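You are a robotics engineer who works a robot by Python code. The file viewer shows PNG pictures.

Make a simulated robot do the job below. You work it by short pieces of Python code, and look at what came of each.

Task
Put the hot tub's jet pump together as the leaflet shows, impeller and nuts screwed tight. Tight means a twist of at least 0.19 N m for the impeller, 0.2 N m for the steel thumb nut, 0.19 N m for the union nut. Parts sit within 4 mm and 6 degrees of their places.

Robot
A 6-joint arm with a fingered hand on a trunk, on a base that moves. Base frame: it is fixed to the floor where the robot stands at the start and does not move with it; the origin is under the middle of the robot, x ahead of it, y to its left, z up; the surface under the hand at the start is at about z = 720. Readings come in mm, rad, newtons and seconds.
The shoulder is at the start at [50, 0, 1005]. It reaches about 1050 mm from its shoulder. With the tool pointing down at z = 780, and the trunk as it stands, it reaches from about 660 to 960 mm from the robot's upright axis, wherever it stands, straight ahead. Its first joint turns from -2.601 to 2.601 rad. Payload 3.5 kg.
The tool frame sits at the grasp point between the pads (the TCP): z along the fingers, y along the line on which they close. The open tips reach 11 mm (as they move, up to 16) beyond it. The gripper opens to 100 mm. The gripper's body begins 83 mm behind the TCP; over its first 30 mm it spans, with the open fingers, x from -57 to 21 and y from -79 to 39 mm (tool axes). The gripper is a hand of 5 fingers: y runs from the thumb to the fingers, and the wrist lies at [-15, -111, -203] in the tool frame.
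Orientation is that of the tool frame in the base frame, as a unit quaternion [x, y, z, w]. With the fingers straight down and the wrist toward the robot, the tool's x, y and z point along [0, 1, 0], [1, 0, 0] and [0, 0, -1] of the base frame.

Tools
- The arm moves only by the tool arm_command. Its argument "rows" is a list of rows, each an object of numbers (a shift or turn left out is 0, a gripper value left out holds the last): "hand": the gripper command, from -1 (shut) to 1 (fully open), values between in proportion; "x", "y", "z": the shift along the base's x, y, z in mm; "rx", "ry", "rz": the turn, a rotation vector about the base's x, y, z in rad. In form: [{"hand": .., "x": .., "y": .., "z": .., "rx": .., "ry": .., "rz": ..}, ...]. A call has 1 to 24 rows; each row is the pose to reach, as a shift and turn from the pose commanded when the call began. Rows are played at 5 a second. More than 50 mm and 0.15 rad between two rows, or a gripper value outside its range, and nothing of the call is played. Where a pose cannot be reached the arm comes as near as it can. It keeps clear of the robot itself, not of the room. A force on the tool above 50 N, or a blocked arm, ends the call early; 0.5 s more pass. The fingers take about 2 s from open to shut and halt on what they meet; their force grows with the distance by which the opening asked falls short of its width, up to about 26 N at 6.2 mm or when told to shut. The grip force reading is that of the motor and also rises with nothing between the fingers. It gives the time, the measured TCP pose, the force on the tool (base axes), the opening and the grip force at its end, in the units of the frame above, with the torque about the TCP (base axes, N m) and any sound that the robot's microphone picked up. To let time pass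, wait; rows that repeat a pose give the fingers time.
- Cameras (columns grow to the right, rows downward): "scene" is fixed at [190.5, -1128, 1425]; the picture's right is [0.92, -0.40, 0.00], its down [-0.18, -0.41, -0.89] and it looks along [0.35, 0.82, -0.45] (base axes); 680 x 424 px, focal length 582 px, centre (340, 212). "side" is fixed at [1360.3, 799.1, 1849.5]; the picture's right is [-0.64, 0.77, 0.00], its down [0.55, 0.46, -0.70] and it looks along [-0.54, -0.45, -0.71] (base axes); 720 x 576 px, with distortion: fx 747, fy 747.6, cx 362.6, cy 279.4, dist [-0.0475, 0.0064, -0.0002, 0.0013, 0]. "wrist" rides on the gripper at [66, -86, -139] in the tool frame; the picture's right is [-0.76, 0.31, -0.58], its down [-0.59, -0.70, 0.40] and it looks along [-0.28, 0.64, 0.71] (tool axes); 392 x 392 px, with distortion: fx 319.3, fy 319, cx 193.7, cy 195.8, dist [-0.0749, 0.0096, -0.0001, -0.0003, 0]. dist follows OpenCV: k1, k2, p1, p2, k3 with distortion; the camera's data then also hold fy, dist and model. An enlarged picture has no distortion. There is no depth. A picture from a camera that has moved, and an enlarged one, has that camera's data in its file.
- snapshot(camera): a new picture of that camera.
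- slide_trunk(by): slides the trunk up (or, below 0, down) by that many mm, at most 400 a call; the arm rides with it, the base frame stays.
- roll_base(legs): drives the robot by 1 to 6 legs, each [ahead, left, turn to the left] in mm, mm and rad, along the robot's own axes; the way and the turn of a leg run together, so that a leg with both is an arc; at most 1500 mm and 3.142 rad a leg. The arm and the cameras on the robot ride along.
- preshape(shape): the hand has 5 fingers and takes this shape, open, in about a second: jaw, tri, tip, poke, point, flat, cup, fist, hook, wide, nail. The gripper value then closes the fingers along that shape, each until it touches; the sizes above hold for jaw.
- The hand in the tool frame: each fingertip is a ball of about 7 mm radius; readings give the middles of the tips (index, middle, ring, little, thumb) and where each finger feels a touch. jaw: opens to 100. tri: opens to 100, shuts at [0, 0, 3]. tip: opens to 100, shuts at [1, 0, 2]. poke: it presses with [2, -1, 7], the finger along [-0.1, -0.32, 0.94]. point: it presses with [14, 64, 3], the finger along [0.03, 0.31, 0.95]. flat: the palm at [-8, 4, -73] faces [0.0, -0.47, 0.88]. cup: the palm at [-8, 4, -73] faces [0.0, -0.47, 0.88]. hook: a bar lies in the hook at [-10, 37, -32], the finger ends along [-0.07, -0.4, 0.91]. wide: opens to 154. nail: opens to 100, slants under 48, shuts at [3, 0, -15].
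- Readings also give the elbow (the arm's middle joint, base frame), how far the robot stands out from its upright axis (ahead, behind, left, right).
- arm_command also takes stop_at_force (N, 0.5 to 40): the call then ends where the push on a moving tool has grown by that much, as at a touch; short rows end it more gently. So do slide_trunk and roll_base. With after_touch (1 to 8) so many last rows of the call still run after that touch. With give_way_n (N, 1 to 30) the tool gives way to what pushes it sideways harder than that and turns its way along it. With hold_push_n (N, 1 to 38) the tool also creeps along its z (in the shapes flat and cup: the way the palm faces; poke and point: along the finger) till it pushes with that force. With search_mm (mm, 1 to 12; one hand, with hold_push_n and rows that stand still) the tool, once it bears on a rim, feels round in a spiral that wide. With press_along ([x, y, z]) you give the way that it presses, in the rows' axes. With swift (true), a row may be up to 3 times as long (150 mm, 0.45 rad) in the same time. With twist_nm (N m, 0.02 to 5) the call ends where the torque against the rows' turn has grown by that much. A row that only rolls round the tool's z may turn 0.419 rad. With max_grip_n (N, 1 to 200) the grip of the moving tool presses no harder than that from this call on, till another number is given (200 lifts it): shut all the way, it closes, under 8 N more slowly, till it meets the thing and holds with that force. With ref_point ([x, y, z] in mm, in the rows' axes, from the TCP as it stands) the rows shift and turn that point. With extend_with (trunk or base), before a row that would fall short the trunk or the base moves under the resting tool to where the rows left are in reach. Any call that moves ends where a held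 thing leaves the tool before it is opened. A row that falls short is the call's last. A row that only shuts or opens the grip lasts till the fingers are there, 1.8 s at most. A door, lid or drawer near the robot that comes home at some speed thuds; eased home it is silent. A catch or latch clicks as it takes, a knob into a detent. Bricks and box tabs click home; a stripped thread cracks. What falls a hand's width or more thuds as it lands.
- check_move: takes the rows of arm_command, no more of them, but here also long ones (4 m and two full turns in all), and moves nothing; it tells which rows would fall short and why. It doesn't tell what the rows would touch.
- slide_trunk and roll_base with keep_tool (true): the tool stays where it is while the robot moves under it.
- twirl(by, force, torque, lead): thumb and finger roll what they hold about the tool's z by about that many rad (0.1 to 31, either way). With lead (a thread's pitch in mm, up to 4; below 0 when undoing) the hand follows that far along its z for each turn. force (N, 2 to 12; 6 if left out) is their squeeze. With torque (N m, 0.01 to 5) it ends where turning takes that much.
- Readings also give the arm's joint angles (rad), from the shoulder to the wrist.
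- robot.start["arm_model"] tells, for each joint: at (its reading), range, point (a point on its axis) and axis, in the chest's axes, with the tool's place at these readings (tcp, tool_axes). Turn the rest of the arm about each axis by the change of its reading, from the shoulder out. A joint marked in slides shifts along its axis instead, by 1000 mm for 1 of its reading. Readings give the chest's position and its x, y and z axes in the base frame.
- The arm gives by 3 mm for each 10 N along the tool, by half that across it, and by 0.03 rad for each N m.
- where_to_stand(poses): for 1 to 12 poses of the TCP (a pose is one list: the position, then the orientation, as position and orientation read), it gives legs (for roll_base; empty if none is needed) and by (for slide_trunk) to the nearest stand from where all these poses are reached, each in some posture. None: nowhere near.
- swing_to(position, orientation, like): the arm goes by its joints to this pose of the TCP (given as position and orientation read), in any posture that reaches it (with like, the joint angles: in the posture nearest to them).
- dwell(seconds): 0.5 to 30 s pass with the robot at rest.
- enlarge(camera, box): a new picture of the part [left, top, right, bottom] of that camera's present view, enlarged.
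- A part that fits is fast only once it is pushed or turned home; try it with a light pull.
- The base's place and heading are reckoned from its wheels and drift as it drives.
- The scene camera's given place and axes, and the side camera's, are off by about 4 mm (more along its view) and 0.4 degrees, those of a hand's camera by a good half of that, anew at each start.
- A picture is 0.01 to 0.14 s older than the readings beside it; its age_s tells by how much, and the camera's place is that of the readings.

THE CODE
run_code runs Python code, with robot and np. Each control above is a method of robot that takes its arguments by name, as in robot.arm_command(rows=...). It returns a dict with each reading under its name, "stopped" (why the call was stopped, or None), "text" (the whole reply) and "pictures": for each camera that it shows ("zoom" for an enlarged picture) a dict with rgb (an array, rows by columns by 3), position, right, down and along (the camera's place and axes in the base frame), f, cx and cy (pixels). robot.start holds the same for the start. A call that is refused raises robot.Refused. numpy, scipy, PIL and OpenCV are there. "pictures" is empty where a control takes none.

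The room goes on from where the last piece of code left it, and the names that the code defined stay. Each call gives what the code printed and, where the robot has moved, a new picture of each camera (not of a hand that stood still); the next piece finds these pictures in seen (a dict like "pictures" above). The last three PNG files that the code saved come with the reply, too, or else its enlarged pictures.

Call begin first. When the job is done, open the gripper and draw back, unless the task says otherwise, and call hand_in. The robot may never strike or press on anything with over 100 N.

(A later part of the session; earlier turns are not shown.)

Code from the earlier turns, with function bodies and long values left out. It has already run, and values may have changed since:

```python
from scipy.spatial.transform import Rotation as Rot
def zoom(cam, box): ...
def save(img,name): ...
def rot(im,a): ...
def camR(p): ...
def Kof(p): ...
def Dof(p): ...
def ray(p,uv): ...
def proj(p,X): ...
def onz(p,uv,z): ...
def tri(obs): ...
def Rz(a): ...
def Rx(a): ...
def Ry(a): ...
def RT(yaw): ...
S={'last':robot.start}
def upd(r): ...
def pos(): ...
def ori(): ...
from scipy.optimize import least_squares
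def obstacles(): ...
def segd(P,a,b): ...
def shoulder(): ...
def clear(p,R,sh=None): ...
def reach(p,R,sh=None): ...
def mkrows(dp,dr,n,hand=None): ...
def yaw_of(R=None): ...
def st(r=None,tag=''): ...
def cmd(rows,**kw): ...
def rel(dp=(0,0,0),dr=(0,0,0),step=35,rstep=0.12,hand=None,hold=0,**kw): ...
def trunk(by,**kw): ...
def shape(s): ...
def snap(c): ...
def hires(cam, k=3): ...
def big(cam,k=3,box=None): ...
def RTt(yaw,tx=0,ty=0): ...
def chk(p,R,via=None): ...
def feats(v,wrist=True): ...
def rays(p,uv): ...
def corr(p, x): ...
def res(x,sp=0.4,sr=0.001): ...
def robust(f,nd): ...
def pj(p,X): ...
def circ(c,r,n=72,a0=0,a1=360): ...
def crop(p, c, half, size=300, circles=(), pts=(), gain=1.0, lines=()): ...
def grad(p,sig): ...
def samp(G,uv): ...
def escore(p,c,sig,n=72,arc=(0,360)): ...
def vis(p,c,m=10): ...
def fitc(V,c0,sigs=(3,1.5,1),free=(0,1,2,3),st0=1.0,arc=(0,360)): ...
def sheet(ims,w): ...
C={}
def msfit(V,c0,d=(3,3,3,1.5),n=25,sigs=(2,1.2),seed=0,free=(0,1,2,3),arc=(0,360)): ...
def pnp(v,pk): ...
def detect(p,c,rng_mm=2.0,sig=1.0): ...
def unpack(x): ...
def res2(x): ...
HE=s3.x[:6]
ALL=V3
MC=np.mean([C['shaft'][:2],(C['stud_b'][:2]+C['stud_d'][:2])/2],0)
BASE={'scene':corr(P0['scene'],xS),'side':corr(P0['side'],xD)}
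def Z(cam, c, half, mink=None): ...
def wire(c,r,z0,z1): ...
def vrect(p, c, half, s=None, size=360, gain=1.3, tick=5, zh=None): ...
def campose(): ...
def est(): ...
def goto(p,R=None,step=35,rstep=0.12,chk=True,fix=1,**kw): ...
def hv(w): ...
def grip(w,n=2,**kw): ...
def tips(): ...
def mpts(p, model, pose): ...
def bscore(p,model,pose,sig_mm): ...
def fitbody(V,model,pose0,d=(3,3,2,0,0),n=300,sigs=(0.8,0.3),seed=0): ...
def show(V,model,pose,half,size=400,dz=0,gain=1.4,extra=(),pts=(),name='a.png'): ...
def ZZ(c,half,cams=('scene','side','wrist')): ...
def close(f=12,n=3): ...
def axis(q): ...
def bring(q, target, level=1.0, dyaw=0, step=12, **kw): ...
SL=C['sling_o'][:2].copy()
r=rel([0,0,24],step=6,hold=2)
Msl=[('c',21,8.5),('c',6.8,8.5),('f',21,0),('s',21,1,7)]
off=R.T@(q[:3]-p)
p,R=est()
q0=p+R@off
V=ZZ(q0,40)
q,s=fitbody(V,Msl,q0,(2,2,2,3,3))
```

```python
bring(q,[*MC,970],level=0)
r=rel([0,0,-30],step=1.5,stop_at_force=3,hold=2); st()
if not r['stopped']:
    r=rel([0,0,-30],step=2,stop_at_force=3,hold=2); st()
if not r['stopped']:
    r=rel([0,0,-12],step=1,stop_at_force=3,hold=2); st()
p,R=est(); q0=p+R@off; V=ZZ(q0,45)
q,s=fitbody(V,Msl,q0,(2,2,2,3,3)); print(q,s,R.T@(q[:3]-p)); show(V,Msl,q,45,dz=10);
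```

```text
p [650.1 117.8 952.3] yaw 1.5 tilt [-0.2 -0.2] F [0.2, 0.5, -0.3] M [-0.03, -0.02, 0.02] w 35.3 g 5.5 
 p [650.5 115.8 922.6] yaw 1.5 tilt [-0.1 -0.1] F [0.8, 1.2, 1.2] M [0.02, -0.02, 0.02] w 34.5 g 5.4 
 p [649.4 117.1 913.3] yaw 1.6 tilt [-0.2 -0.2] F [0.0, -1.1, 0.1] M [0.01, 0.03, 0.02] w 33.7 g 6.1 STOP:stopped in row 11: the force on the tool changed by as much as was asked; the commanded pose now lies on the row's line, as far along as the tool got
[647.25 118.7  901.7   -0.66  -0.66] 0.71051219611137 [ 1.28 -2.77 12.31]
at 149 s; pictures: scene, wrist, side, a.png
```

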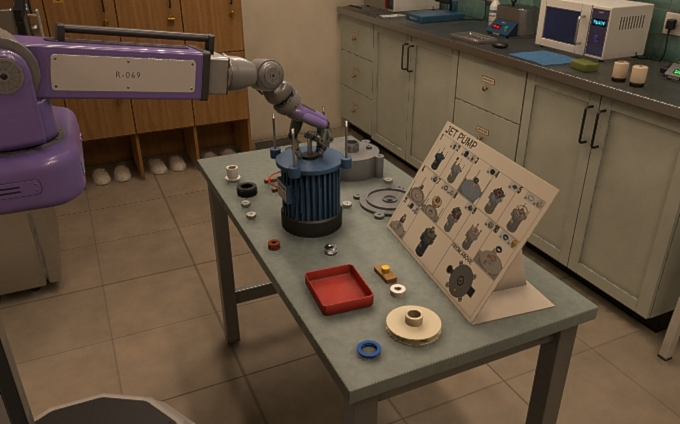

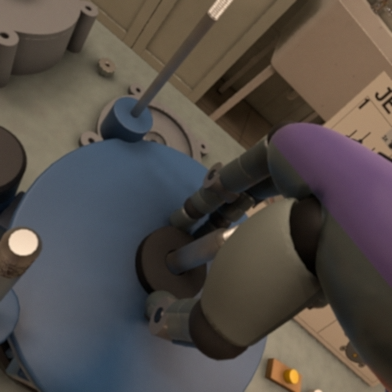

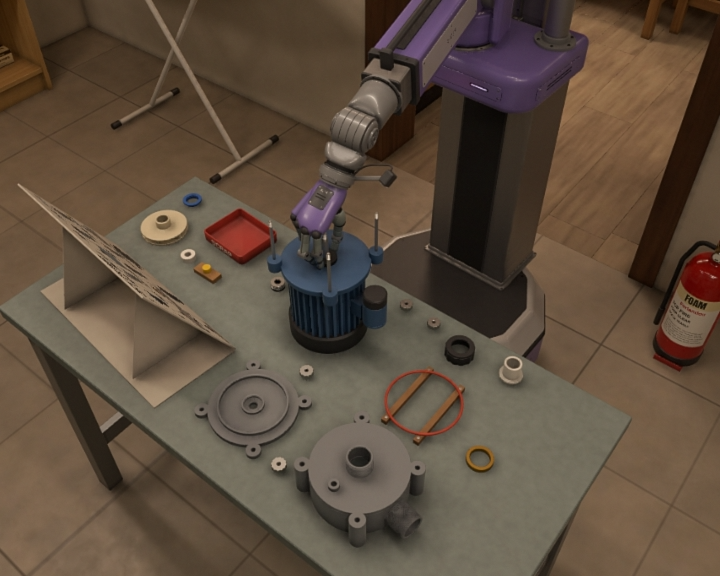

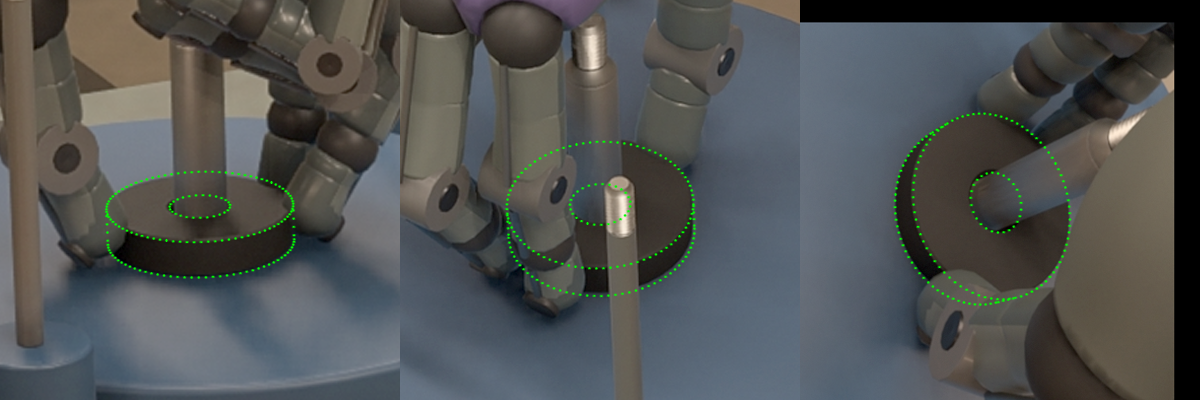

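```python
rel([0,0,1]); grip(54,2); r=rel([0,0,60],step=10,stop_at_force=5); st(); goto([660,117,1070],0)
PC=np.mean([C[k][:2] for k in ('pe1','pe2','pe3','pe4')],0); print(PC)
V=[ALL[i] for i in (0,1,2,3,4,9,13)]
for k,c in [('pl_out',[*PC,728.8,83]),('pl_ring_o',[*PC,735,64]),('pl_ring_i',[*PC,735,59]),('pl_boss_o',[*PC,734,20]),('pl_boss_i',[*PC,734,17]),('pl_hole',[*PC,728.8,8])]:
    C[k],s=msfit(V,c,(0,0,2,2),free=(2,3)); print(k,C[k],round(s,2))
zd=Z('side',[*PC,730],105); zs=Z('scene',[*PC,730],60)
cs=[C[k] for k in ('pl_out','pl_ring_o','pl_ring_i','pl_boss_o','pl_boss_i','pl_hole')]
save(np.hstack([crop(zd,[*PC,730],105,640,cs,gain=1.3),vrect(Z('scene',[*PC,735],100),[PC[0]-30,PC[1]+12,735],75,size=760,zh=75*640/760)]),'a.png')
```

```text
p [649.  116.5 974.7] yaw 1.6 tilt [-0.2 -0.2] F [-0.2, -0.5, 0.0] M [0.0, -0.02, 0.01] w 55.5 g 0.1 
[885.95 145.28]
pl_out [885.95 145.28 728.8   82.74] 0.8
pl_ring_o [885.95 145.28 732.85  63.42] 1.09
pl_ring_i [885.95 145.28 736.28  61.23] 1.05
pl_boss_o [885.95 145.28 730.9   18.58] 1.2
pl_boss_i [885.95 145.28 730.85  18.58] 1.2
pl_hole [885.95 145.28 727.71   7.49] 1.29
at 156 s; pictures: scene, wrist, side, a.png
```

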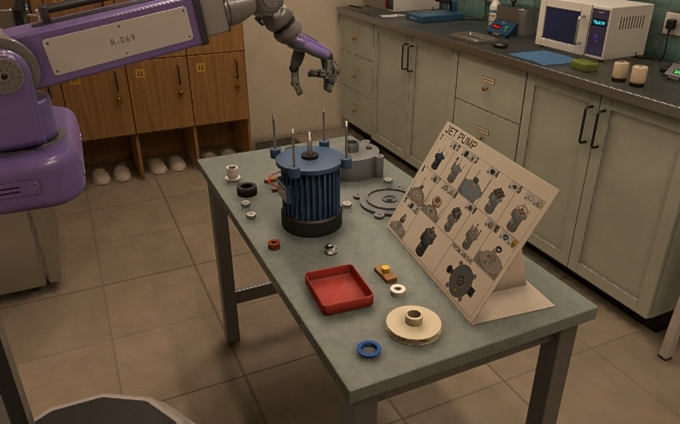

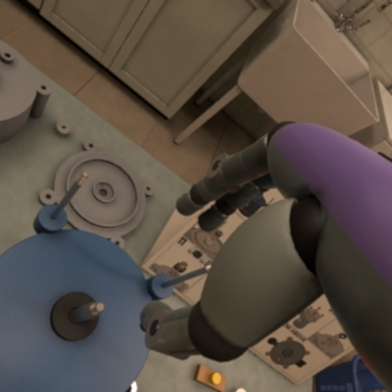

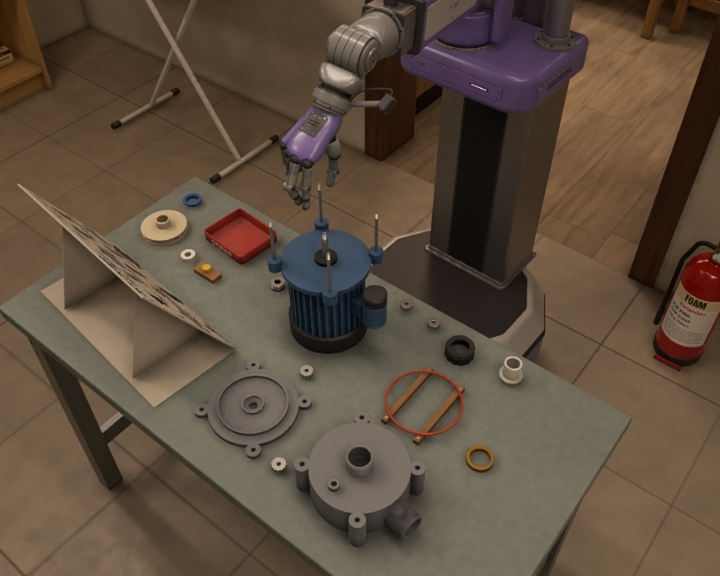

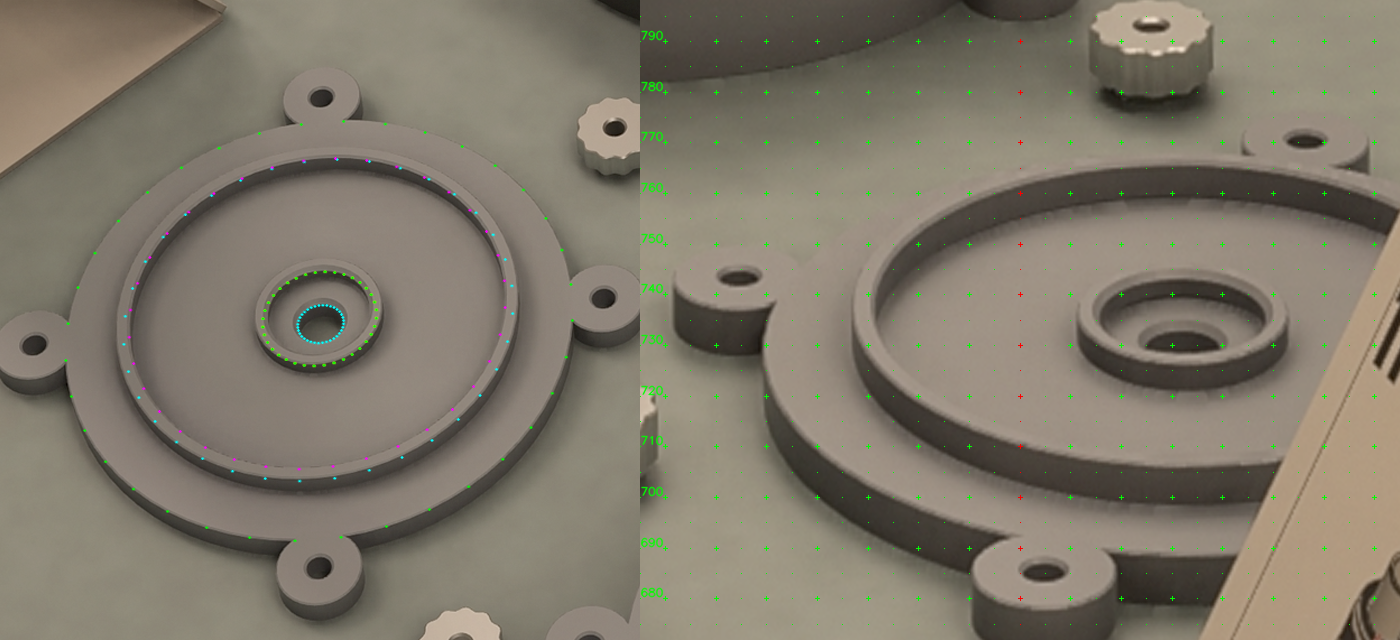

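```python
TW={'R':np.eye(3),'t':np.zeros(3)}
def w_p(p): return TW['R']@np.array(p,float)+TW['t']
def pos(): return w_p(S['last']['position'])
def ori(): return TW['R']@Rot.from_quat(S['last']['orientation']).as_matrix()
def shoulder():
    L=S['last']; return w_p(np.array(L['chest position'])+np.array(L['chest axes']).T@np.array([49.2,-0.1,0.4]))
def w_cam(p):
    q=dict(p); q['position']=w_p(p['position'])
    for k in ('right','down','along'): q[k]=TW['R']@np.array(p[k])
    return q
def snap(c):
    p=robot.snapshot(camera=c)['pictures'][c]; return w_cam(p) if c=='wrist' else p
def zoom(cam,box):
    p=robot.enlarge(camera=cam,box=[float(b) for b in box])['pictures']['zoom']; return w_cam(p) if cam=='wrist' else p
def mkrows(dp,dr,n,hand=None):
    dp=TW['R'].T@np.array(dp,float); dr=TW['R'].T@np.array(dr,float); rows=[]
    for i in range(1,n+1):
        f=i/n; r=dict(x=float(dp[0]*f),y=float(dp[1]*f),z=float(dp[2]*f),rx=float(dr[0]*f),ry=float(dr[1]*f),rz=float(dr[2]*f))
        if hand is not None: r['hand']=float(hand)
        rows.append(r)
    return rows
def st(r=None,tag=''):
    r=S['last']; R=ori(); ex=[l for l in r['text'].split('\n') if ':' in l and l.split(':')[0] not in KNOWN or ':' not in l]
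    print(tag,'p',pos().round(1),'yaw %.1f'%yaw_of(R),'tilt',np.degrees(R[:2,2]).round(1),'F',r.get('mean force') or r['ft_force'],'M',r['moment'],'w',r['gripper_width'],'g',r['grip_force'],'| '.join(e[:160] for e in ex))
KNOWN={'time','position','orientation','ft_force','mean force','moment','gripper_width','grip_force','shape','fingertips','touch','joint angles','elbow',"joints allow a turn about the tool's z of",'trunk travel left (down, up)','robot x, y, heading','stands out','chest position','chest axes'}
LM={k:C[k].copy() for k in ['shaft','stud_a','stud_b','stud_c','stud_d','cer_i','plug','seal_i','n1','n2','n3','n4','pe1','pe2','pe3','pe4','ve1','ve2','ve3','ve4','boss_i','vol_i','imp_i','tail_i','wear_i']}
def relocate(rng=2.0,verbose=True):
    # true wrist camera pose from landmarks -> (dx,dy,dz) of the TCP and yaw error of the present world estimate
    v=corr(big('wrist',3,[0,0,261,392]),HE); ks=[k for k in LM if vis(v,LM[k],25)]
    def moved(x):
        q=dict(v); Rr=Rz(x[2]); q['position']=v['position']+[x[0],x[1],0]
        for k in ('right','down','along'): q[k]=Rr@v[k]
        return q
    v0=v
    if rng>2.5:
        grad(v,2.5); grad(v,1.0); g=np.arange(-rng,rng+.1,1.0)
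        best=max(((sum(escore(moved((a,b,th)),LM[k],2.5,16) for k in ks),a,b,th) for a in g for b in g for th in (-0.8,-0.4,0,0.4,0.8)))
        v=moved(best[1:])
    ob=[(k,)+detect(v,LM[k],2.5)[:2] for k in ks]; ob=[o for o in ob if o[2]>1.1]
    def f(x):
        q=corr(v,x); e=np.concatenate([pj(q,LM[k][:3])[0]-uv for k,uv,s in ob])/0.4
        tl=(camR(q).T@camR(v0))[:2,2]
        return np.r_[np.sign(e)*np.sqrt(2*np.log1p(e*e/2)),x[:3]/10,x[3:]/0.02,tl/0.0015]
    x=least_squares(lambda x:np.r_[np.concatenate([pj(corr(v,x),LM[k][:3])[0]-uv for k,uv,s in ob]),x[:3]/3,x[3:]/0.005],np.zeros(6),loss='soft_l1',x_scale=[1,1,1,.002,.002,.002]).x
    o=least_squares(f,x,x_scale=[1,1,1,.002,.002,.002]); q=corr(v,o.x)
    e=[np.linalg.norm(pj(q,LM[k][:3])[0]-uv) for k,uv,s in ob]
    D=camR(q).T@camR(v0); p,R=est(); pc,_=campose(); pt=q['position']+D@(pc-v0['position'])
    dyaw=np.degrees(np.arctan2(D[1,0]-D[0,1],D[0,0]+D[1,1]))
    if verbose: print('landmarks',len(ob),'res',np.round(np.sort(e),1),'true-est',pt-p,'dyaw %.2f'%dyaw)
    return p,pt,dyaw
def apply_reloc(ms):
    p=np.mean([m[0] for m in ms],0); pt=np.mean([m[1] for m in ms],0); Rr=Rz(np.mean([m[2] for m in ms]))
    t=pt-Rr@p; t[2]=0
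    TW['R']=Rr@TW['R']; TW['t']=Rr@TW['t']+t; print('TW',TW['t'],np.degrees(np.arctan2(TW['R'][1,0],TW['R'][0,0])))
goto([680,200,1090],RTt(0,10)); st(); m=relocate(); m=relocate(8)
print(robot.where_to_stand(poses=[[886,145,735]+Rot.from_matrix(RT(-90)).as_quat().tolist(),[647,117,1030]+Rot.from_matrix(RT(-90)).as_quat().tolist()])['text'])
```

```text
p [ 679.5  198.9 1089.8] yaw 0.0 tilt [-9.9  0.2] F [0.9, -0.1, 0.3] M [-0.02, -0.04, -0.03] w 55.5 g 0.0 
landmarks 10 res [0.  0.  0.  0.  0.1 0.1 0.1 0.1 0.2 0.2] true-est [ 0.35 -0.26  0.19] dyaw 0.00
landmarks 10 res [0.  0.  0.  0.  0.1 0.1 0.1 0.1 0.1 0.2] true-est [ 0.35 -0.25  0.19] dyaw 0.00
legs: [[150.0, 225.0, 0.0]]
by: -200.0
at 157 s; pictures: scene, wrist, side, 471_zoom.png, 472_zoom.png, 473_zoom.png
```

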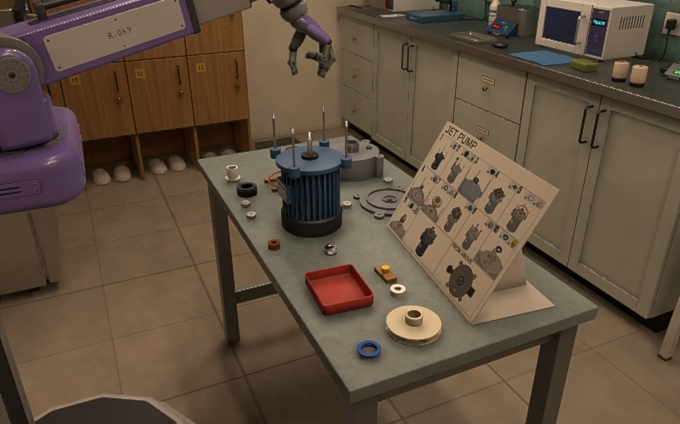

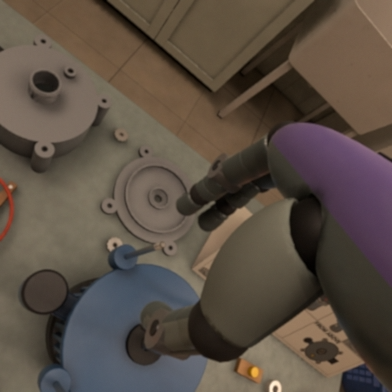

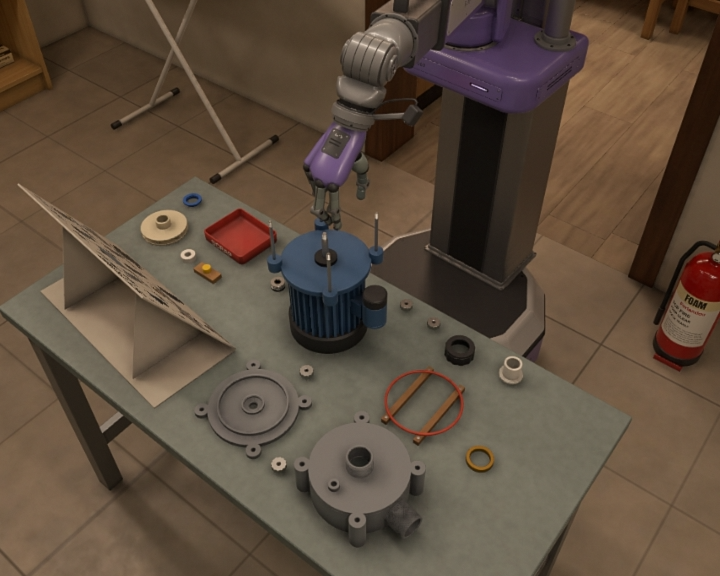

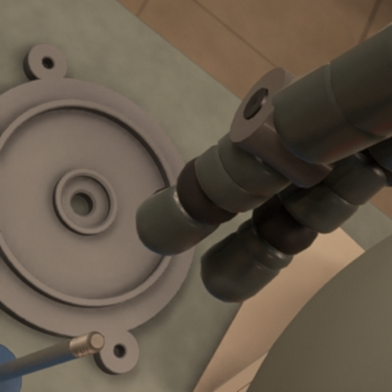

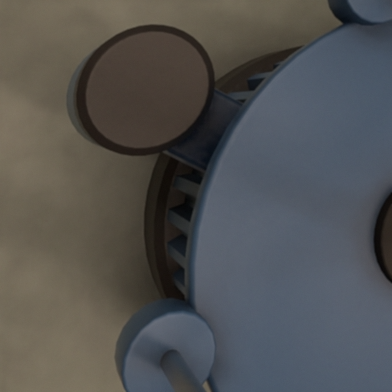

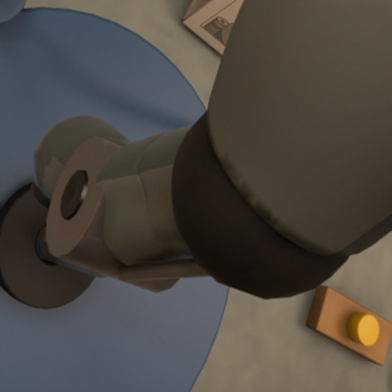

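```python
b=BASE['side']
for n,uv in [('extinguisher',(668,368)),('ext2',(690,372)),('doorpost R',(650,318)),('doorpost R2',(630,300)),('doorpost L',(383,162)),('table leg',(118,483))]: print(n,onz(b,uv,0))
b=BASE['scene']
for n,uv in [('table leg far',(236,344)),('locker',(255,168)),('locker2',(85,190)),('white unit',(60,300))]: print(n,onz(b,uv,0))
tiny=lambda: save(np.zeros((8,8,3),np.uint8),'a.png')
```

```text
extinguisher [-348.35  620.59    0.  ]
ext2 [-377.32  680.94    0.  ]
doorpost R [-509.12  486.62    0.  ]
doorpost R2 [-542.53  398.49    0.  ]
doorpost L [-616.11 -733.08    0.  ]
table leg [ 998.89 -383.5     0.  ]
table leg far [512.37 609.4    0.  ]
locker [1049.69 2240.63    0.  ]
locker2 [  44.91 2314.71    0.  ]
white unit [ -91.19 1177.22    0.  ]
at 157 s; pictures: none, as the robot has not moved
```

```python
def drive(x,y):
    X,Y,H=S['last']['robot x, y, heading']; c=w_p([X,Y,0]); h=np.degrees(H)+np.degrees(np.arctan2(TW['R'][1,0],TW['R'][0,0]))
    d=Rz(-h)@(np.array([x,y,0.])-c); r=upd(robot.roll_base(legs=[[float(d[0]),float(d[1]),0.0]])); st(); print(r['robot x, y, heading']); return r
drive(100,400)
goto([720,300,1090],RTt(-20,10)); m1=relocate(12); apply_reloc([m1])
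goto([720,290,1090],RTt(-55,5)); m2=relocate(); goto([780,280,1070],RTt(0,12)); m3=relocate(); apply_reloc([m2,m3]); tiny()
```

```text
p [ 779.2  584.8 1089. ] yaw -0.7 tilt [-10.    0.4] F [-1.1, 0.4, 0.6] M [0.01, 0.01, 0.03] w 55.5 g 0.0 
[98.8, 392.8, -0.013]
landmarks 10 res [0.  0.1 0.1 0.1 0.1 0.1 0.2 0.2 0.2 0.2] true-est [1.36 9.73 0.42] dyaw 0.33
TW [3.11 5.56 0.  ] 0.33192987227056214
landmarks 6 res [0.  0.  0.1 0.1 0.1 0.1] true-est [-0.11 -0.65 -0.09] dyaw -0.09
landmarks 9 res [0.  0.1 0.1 0.2 0.2 0.2 0.2 0.2 0.3] true-est [-0.08 -0.24  0.06] dyaw -0.04
TW [2.72 5.93 0.  ] 0.26932403309155645
at 167 s; pictures: scene, wrist, side, a.png
```

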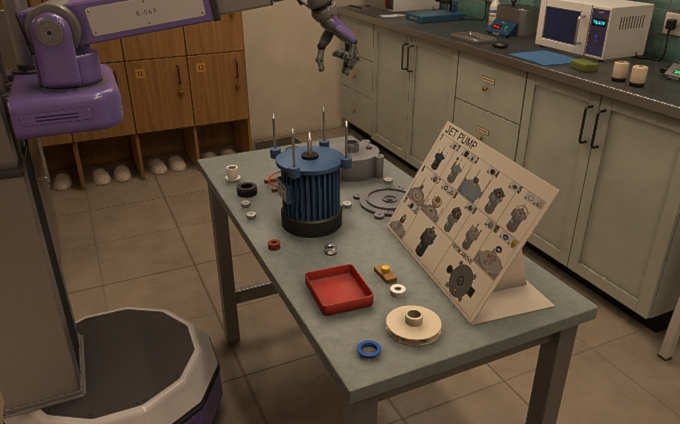

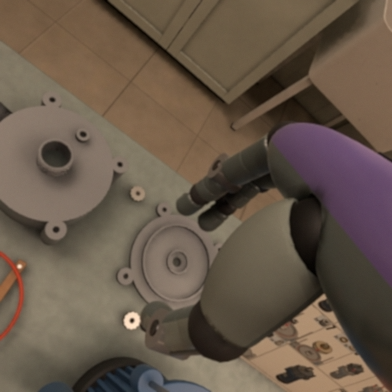

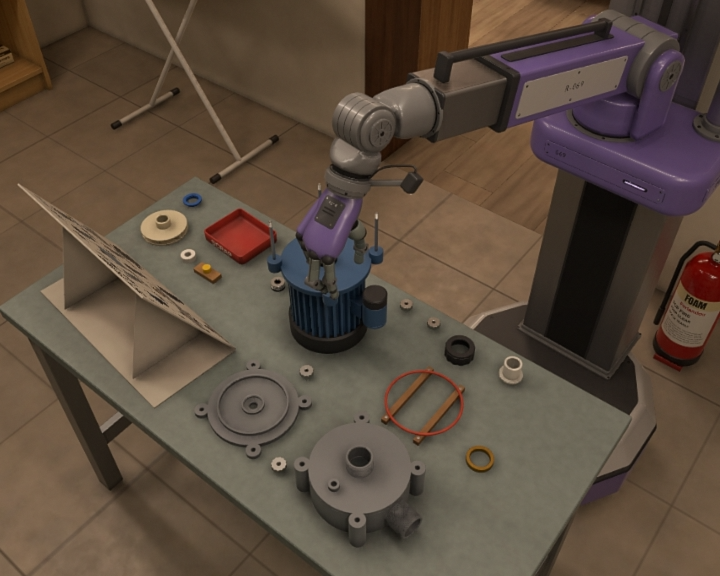

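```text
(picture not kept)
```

```python
goto([850,220,1060],-60); goto([*PC,900],-90+0.27)
r=shape('wide')
for h in [1,0.9,0.8,0.7,0.6,0.5,0.4]:
    r=cmd([dict(hand=h)]*2,max_grip_n=200); print(h,r['gripper_width'],r['fingertips'])
r=cmd([dict(hand=0.7)]*2)
p,R=est(); c=p+[0,0,50]; T=tips()
save(np.hstack([crop(Z(k,c,110),c,110,550,pts=T,gain=1.3) for k in ('scene','side')]),'a.png')
```

```text
1 153.4 [[7.1, 82.4, -20.4], [-10.9, 84.1, -16.1], [-27.6, 84.7, -19.8], [-46.5, 75.7, -42.7], [0.3, -84.7, -13.3]]
0.9 145.6 [[6.3, 78.5, -16.6], [-10.4, 79.4, -12.7], [-26.6, 80.3, -15.7], [-45.0, 74.2, -39.0], [-0.6, -80.0, -11.2]]
0.8 137.4 [[6.2, 73.0, -12.1], [-10.3, 76.3, -9.2], [-27.0, 77.3, -13.5], [-45.0, 71.2, -35.9], [-0.3, -73.4, -7.1]]
0.7 130.4 [[6.1, 68.9, -8.7], [-11.1, 70.1, -6.1], [-27.4, 72.5, -9.4], [-43.9, 66.7, -32.1], [-0.4, -69.8, -3.2]]
0.6 123.2 [[5.5, 63.6, -4.0], [-11.5, 66.8, -2.5], [-26.7, 69.0, -6.1], [-42.7, 64.0, -28.7], [0.2, -60.4, 0.9]]
0.5 115.1 [[6.0, 61.4, -3.3], [-10.3, 63.3, -0.8], [-26.6, 66.2, -5.5], [-43.1, 60.5, -26.1], [0.1, -61.3, 0.1]]
0.4 107.8 [[5.8, 59.6, -2.6], [-10.4, 60.9, 2.6], [-27.6, 61.1, -2.2], [-43.5, 56.3, -23.1], [-0.2, -62.8, 1.6]]
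at 182 s; pictures: scene, wrist, side, a.png
```

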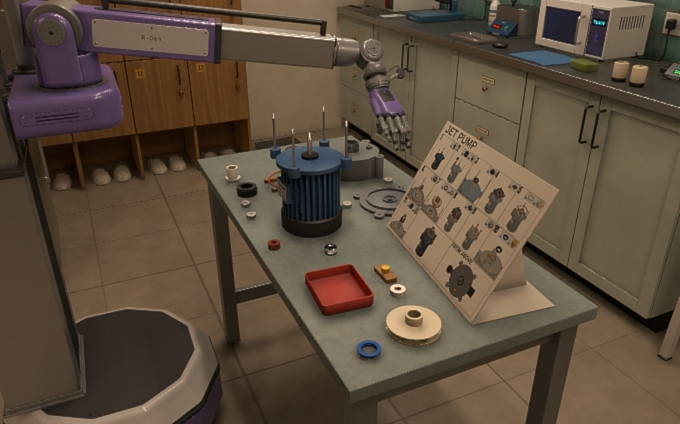

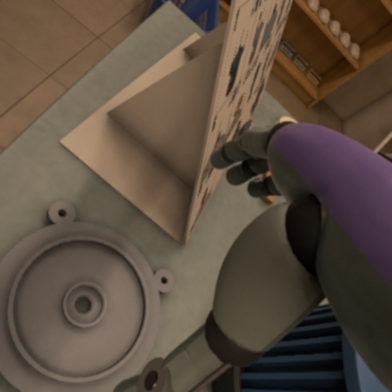

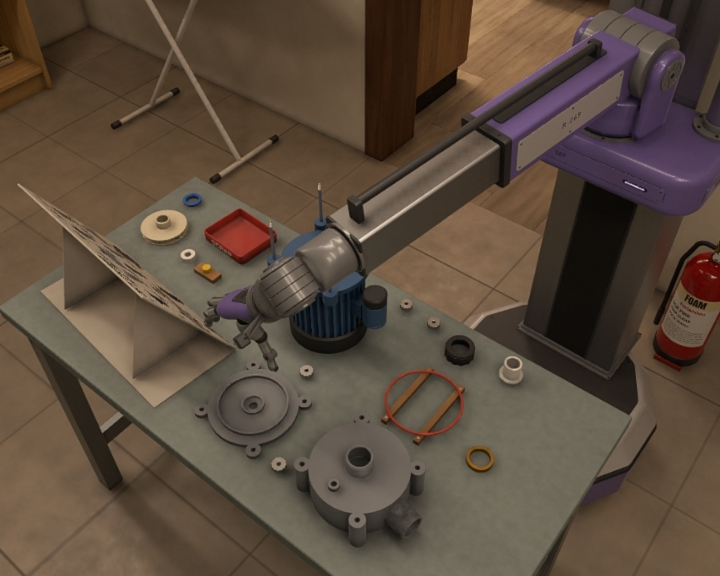

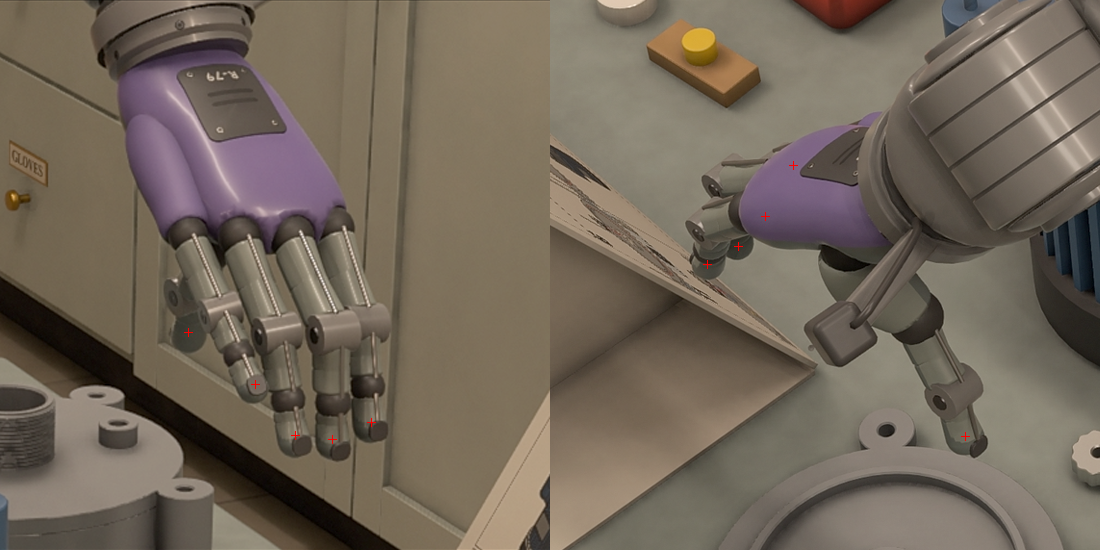

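```python
r=cmd([dict(hand=0.9)]*2); print(r['fingertips'])
R=RT(-90+0.27)@Rx(0.7); print(R.T@[0,0,-1])
offP=np.array([-7,-1,0.])
goto(np.r_[PC,770]-R@offP,R,step=20); st()
goto(np.r_[PC,742]-R@offP,R,step=8,stop_at_force=4); st()
print(tips()); c=[*PC,740]
save(np.hstack([crop(Z(k,c,100),c,100,480,[C['pl_out']],pts=tips(),gain=1.3) for k in ('scene','side','wrist')]),'a.png')
```

```text
[[5.5, 78.6, -17.1], [-10.5, 79.8, -12.7], [-27.6, 80.8, -16.7], [-46.7, 73.0, -38.1], [-1.9, -81.2, -12.4]]
[0.   0.01 1.  ]
 p [892.6 144.2 770.2] yaw -89.8 tilt [-0.1  0.8] F [-0.2, -0.2, -0.1] M [0.01, 0.03, 0.04] w 145.8 g 0.1 
 p [891.4 144.  741.8] yaw -89.8 tilt [-0.1  0.8] F [0.0, -0.1, 0.0] M [0.03, 0.03, -0.01] w 145.8 g 0.0 
[[897.34  65.8  757.64]
 [881.34  64.61 753.26]
 [864.25  63.49 757.29]
 [845.17  70.92 778.84]
 [889.4  225.62 755.27]]
at 187 s; pictures: scene, wrist, side, a.png
```

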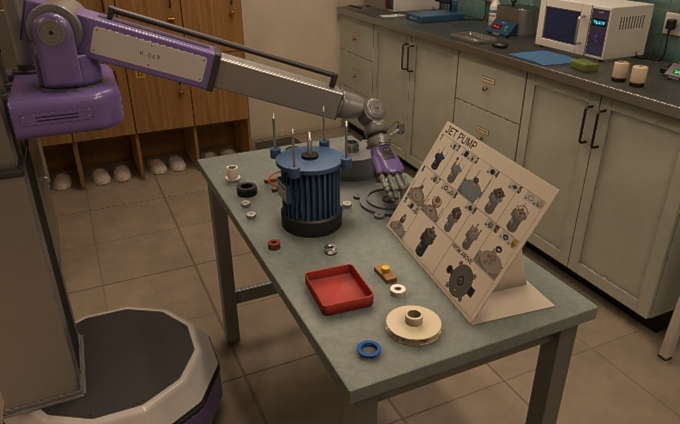

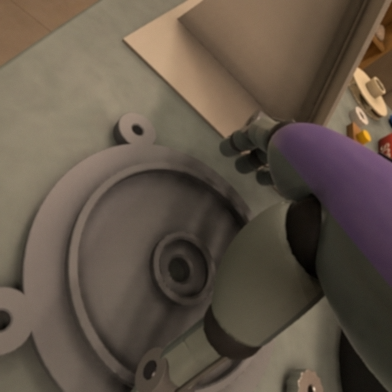

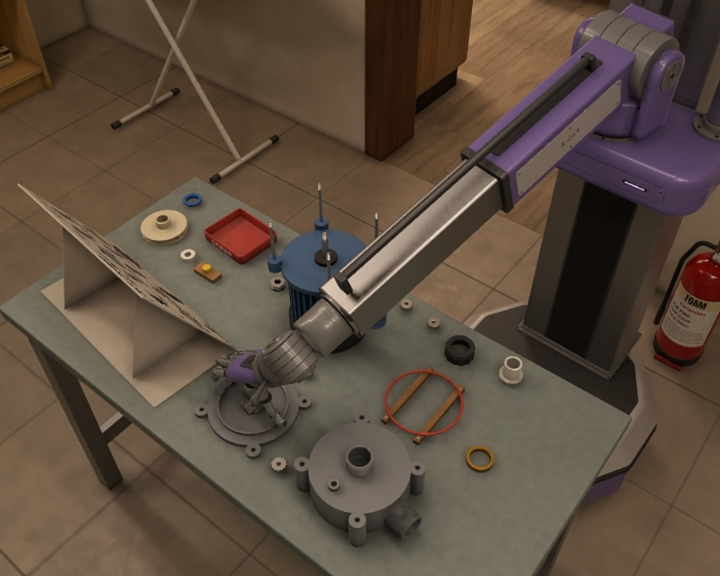

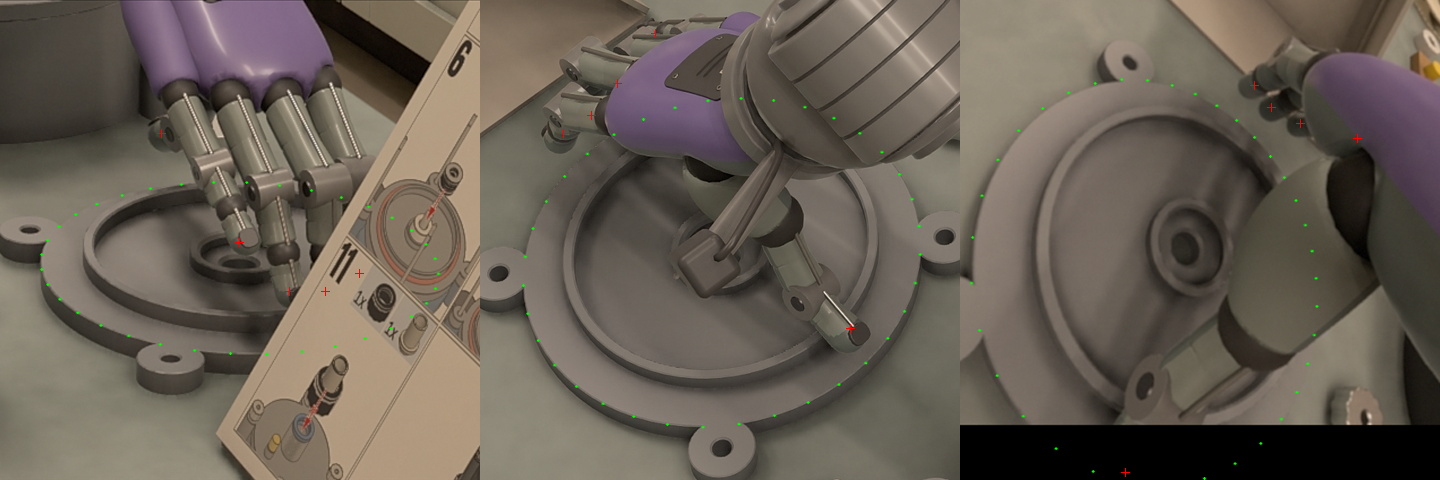

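```python
goto(np.r_[PC,729.5]-R@offP,R,step=3,stop_at_force=4,fix=0); st()
r=cmd([dict(hand=0.82)]*2); st(); print(tips()[:,2],r.get('touch'))
r=cmd([dict(hand=0.76)]*2); st(); print(tips()[:,2],r.get('touch'))
r=close(14,6); st(); print(r['fingertips']); print(tips())
c=[*PC,740]
save(np.hstack([crop(Z(k,c,100),c,100,480,[C['pl_out']],pts=tips(),gain=1.3) for k in ('scene','side','wrist')]),'a.png')
```

```text
p [895.3 144.2 730.7] yaw -89.3 tilt [0.2 0.7] F [0.7, 0.1, -0.1] M [0.0, -0.01, 0.0] w 145.8 g 0.1 
 p [895.3 144.2 730.8] yaw -89.3 tilt [0.2 0.7] F [-0.1, 0.22, -0.08] M [0.0, -0.02, -0.01] w 141.7 g 0.0 
[743.22 738.82 742.53 765.9  741.05] None
 p [895.2 144.2 731.1] yaw -89.3 tilt [0.2 0.7] F [-0.16, 0.14, 0.52] M [-0.05, 0.0, 0.03] w 134.6 g 0.0 
[742.29 736.58 740.81 763.17 740.48] [None, [-11.0, 74.8, -0.8], None, None, [-1.2, -64.8, -8.3]]
closed: w 127.5 g 0.1 tips [[5.3, 70.0, -10.8], [-9.9, 71.3, -1.0], [0.4, -76.3, -8.7]] touch [None, [-11.5, 74.2, 3.9], None, None, None] 
 p [893.9 142.3 733.9] yaw -89.4 tilt [ 0.2 -0.6] F [0.19, -1.55, 4.49] M [-0.6, 0.07, 0.06] w 127.5 g 0.1 
[[5.3, 70.0, -10.8], [-9.9, 71.3, -1.0], [-27.6, 67.9, -5.9], [-42.7, 50.3, -19.2], [0.4, -76.3, -8.7]]
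[[900.06  72.62 744.64]
 [884.92  71.05 734.79]
 [867.16  74.3  739.58]
 [851.81  91.85 752.65]
 [893.53 218.83 741.16]]
at 193 s; pictures: scene, wrist, side, a.png
```

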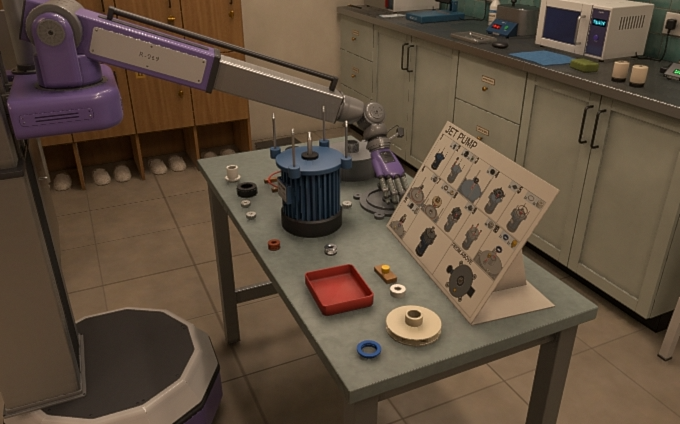

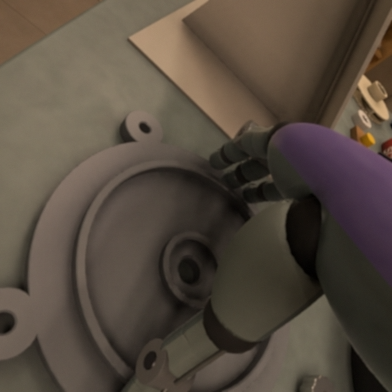

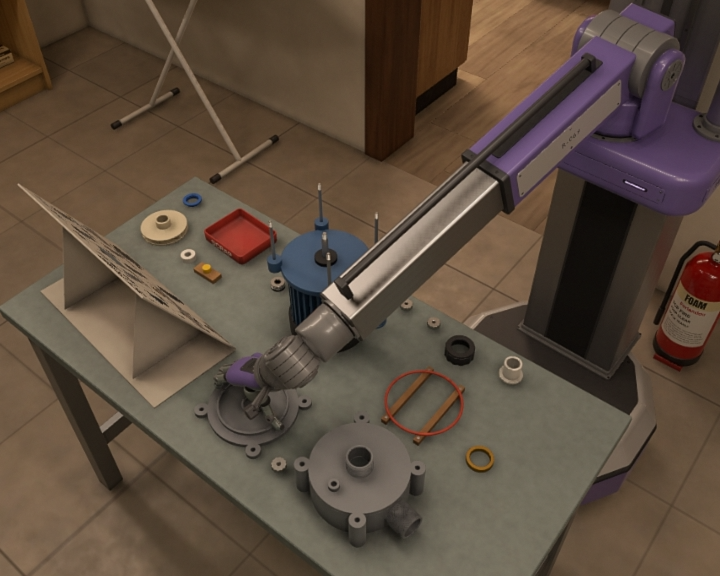

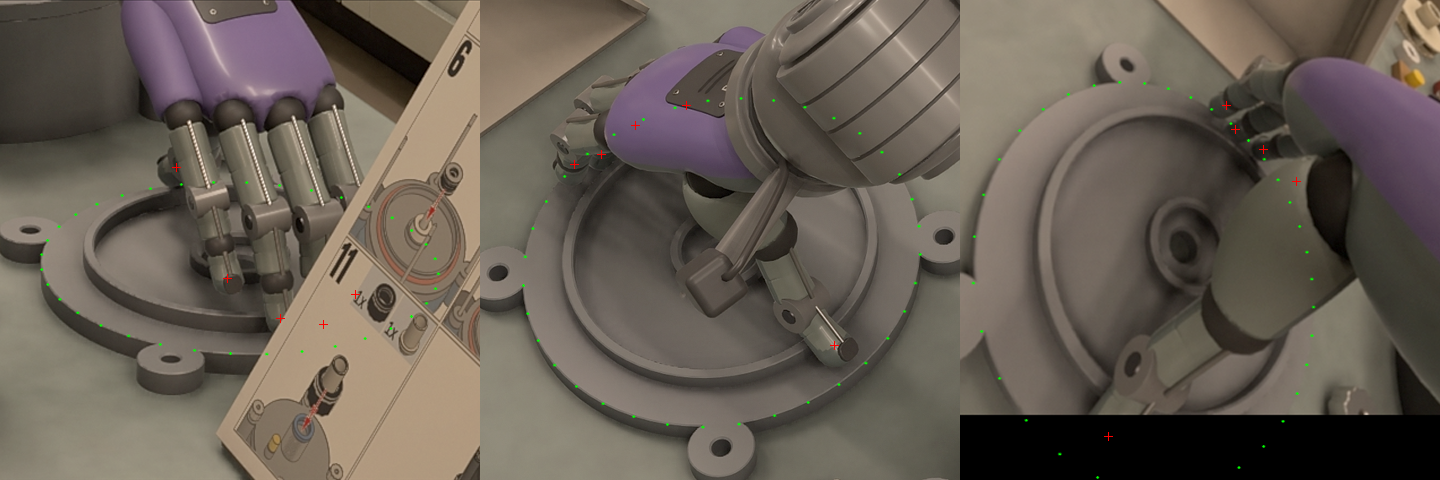

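```python
r=cmd([dict(hand=0.9)]*2); st(); rel([0,0,70],step=15); shape('tri'); grip(57)
R=RT(-90+0.27)@Rx(-1.0); print(R.T@[0,0,-1])
offP=np.array([0,-2,0.])
goto(np.r_[PC,765]-R@offP,R,step=20); goto(np.r_[PC,748]-R@offP,R,step=8); st(); print(tips()[[0,1,4]])
r=rel([0,0,-12],step=1,stop_at_force=2,hold=2); st(); print(tips()[[0,1,4]],r.get('touch'))
c=[*PC,735]
save(np.hstack([crop(Z(k,c,45),c,45,400,wire(PC,20.7,734,729),pts=tips()[[0,1,4]],gain=1.5) for k in ('scene','side','wrist')]),'a.png')
```

```text
p [893.7 141.8 734.5] yaw -89.3 tilt [ 0.1 -1.1] F [0.12, 0.04, 0.51] M [-0.06, 0.0, 0.01] w 147.1 g 0.1 
[ 0.   -0.02  1.  ]
 p [885.8 144.2 747.3] yaw -89.8 tilt [ 0.  -0.8] F [-0.4, -0.1, -0.7] M [0.0, 0.03, -0.01] w 58.8 g 0.1 
[[895.54 107.68 744.78]
 [877.44 107.71 743.96]
 [885.99 181.44 744.03]]
 p [885.  143.9 743.3] yaw -89.8 tilt [ 0.  -0.8] F [-0.4, 0.4, 0.8] M [0.07, -0.01, 0.03] w 58.6 g 0.0 stopped in row 7: the force on the tool changed by as much as was asked; the commanded pose now lies on the row's line, as far along as the tool got
[[895.33 106.93 738.84]
 [877.23 106.95 738.01]
 [885.76 180.69 738.21]] [None, None, None, None, [4.0, -40.4, 11.9]]
at 204 s; pictures: scene, wrist, side, a.png
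```

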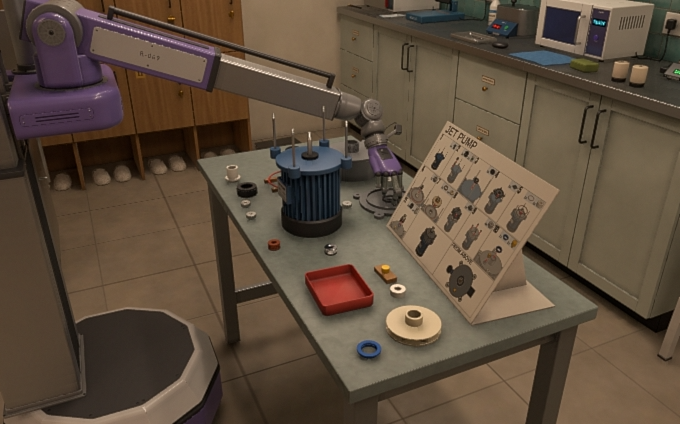

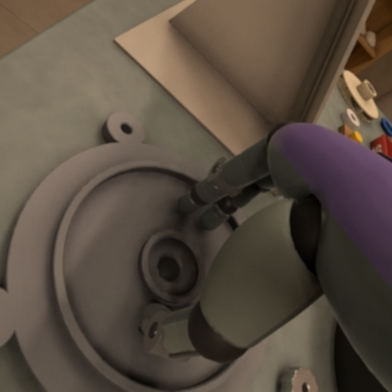

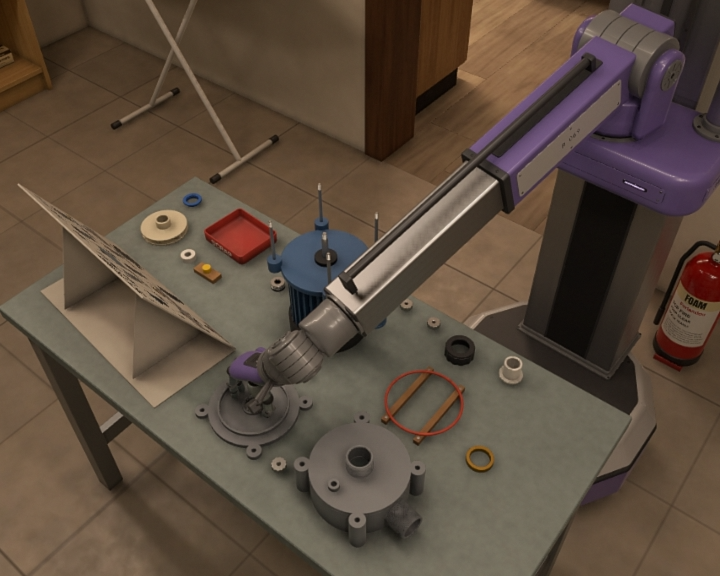

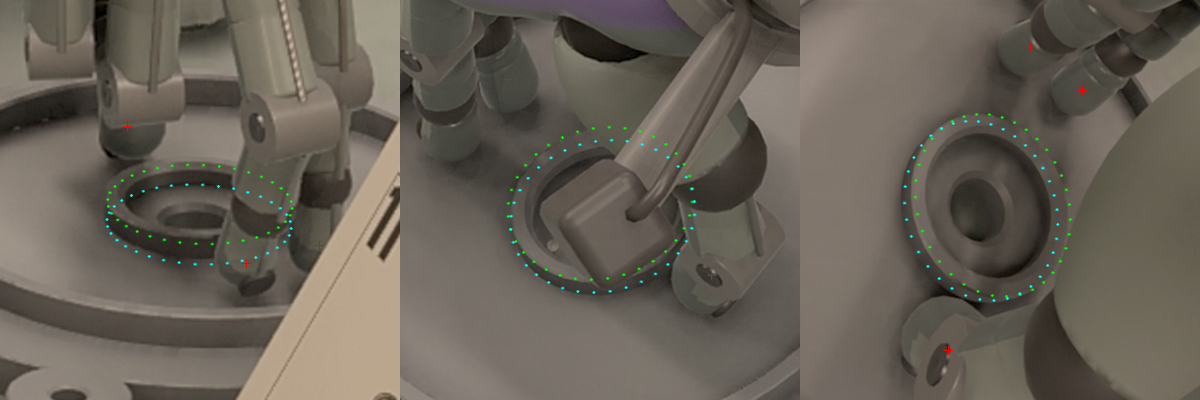

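```python
r=grip(48,2); r=cmd([dict()]*4,hold_push_n=2.5); st(); print(tips()[[0,1,4]],r.get('touch'))
r=cmd([dict(hand=-1)]*6,max_grip_n=12,hold_push_n=2.5); st(); print(tips()[[0,1,4]],r['fingertips'],r.get('touch'))
r=rel([0,0,7],step=1.5,hold=4); st(); print(tips()[[0,1,4]],r.get('touch'))
c=[*PC,735]
save(np.hstack([crop(Z(k,c,45),c,45,400,wire(PC,20.7,734,729),pts=tips()[[0,1,4]],gain=1.5) for k in ('scene','side','wrist')]),'a.png')
```

```text
p [885.3 145.8 743. ] yaw -89.8 tilt [ 0.1 -0.8] F [-0.04, 0.27, 2.26] M [0.07, -0.01, 0.01] w 49.2 g 0.0 
[[895.51 114.61 738.81]
 [878.21 114.06 739.08]
 [885.6  176.48 738.49]] [None, None, None, None, [3.8, -35.7, 11.8]]
 p [885.7 143.9 743.4] yaw -89.8 tilt [ 0.1 -0.9] F [0.43, -0.85, 3.05] M [-0.04, -0.01, 0.01] w 32.5 g 5.3 
[[894.77 121.02 739.95]
 [877.27 121.66 740.51]
 [885.97 166.51 741.31]] [[8.7, 23.0, 3.9], [-8.8, 22.3, 3.3], [-22.8, -18.3, -45.4], [-31.6, -16.8, -53.3], [0.1, -22.5, 1.8]] [[7.4, 20.8, 8.1], [-7.7, 20.4, 7.8], None, None, [0.0, -20.5, 7.6]]
 p [886.4 145.5 749.2] yaw -89.8 tilt [ 0.1 -0.9] F [0.21, -0.3, 0.46] M [-0.01, 0.0, -0.01] w 12.2 g 0.1 stopped in row 7: the held thing left the tool; the commanded pose is now the measured one
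[[895.71 130.84 744.91]
 [876.91 130.27 745.02]
 [886.71 157.12 745.6 ]] None
at 211 s; pictures: scene, wrist, side, a.png
```

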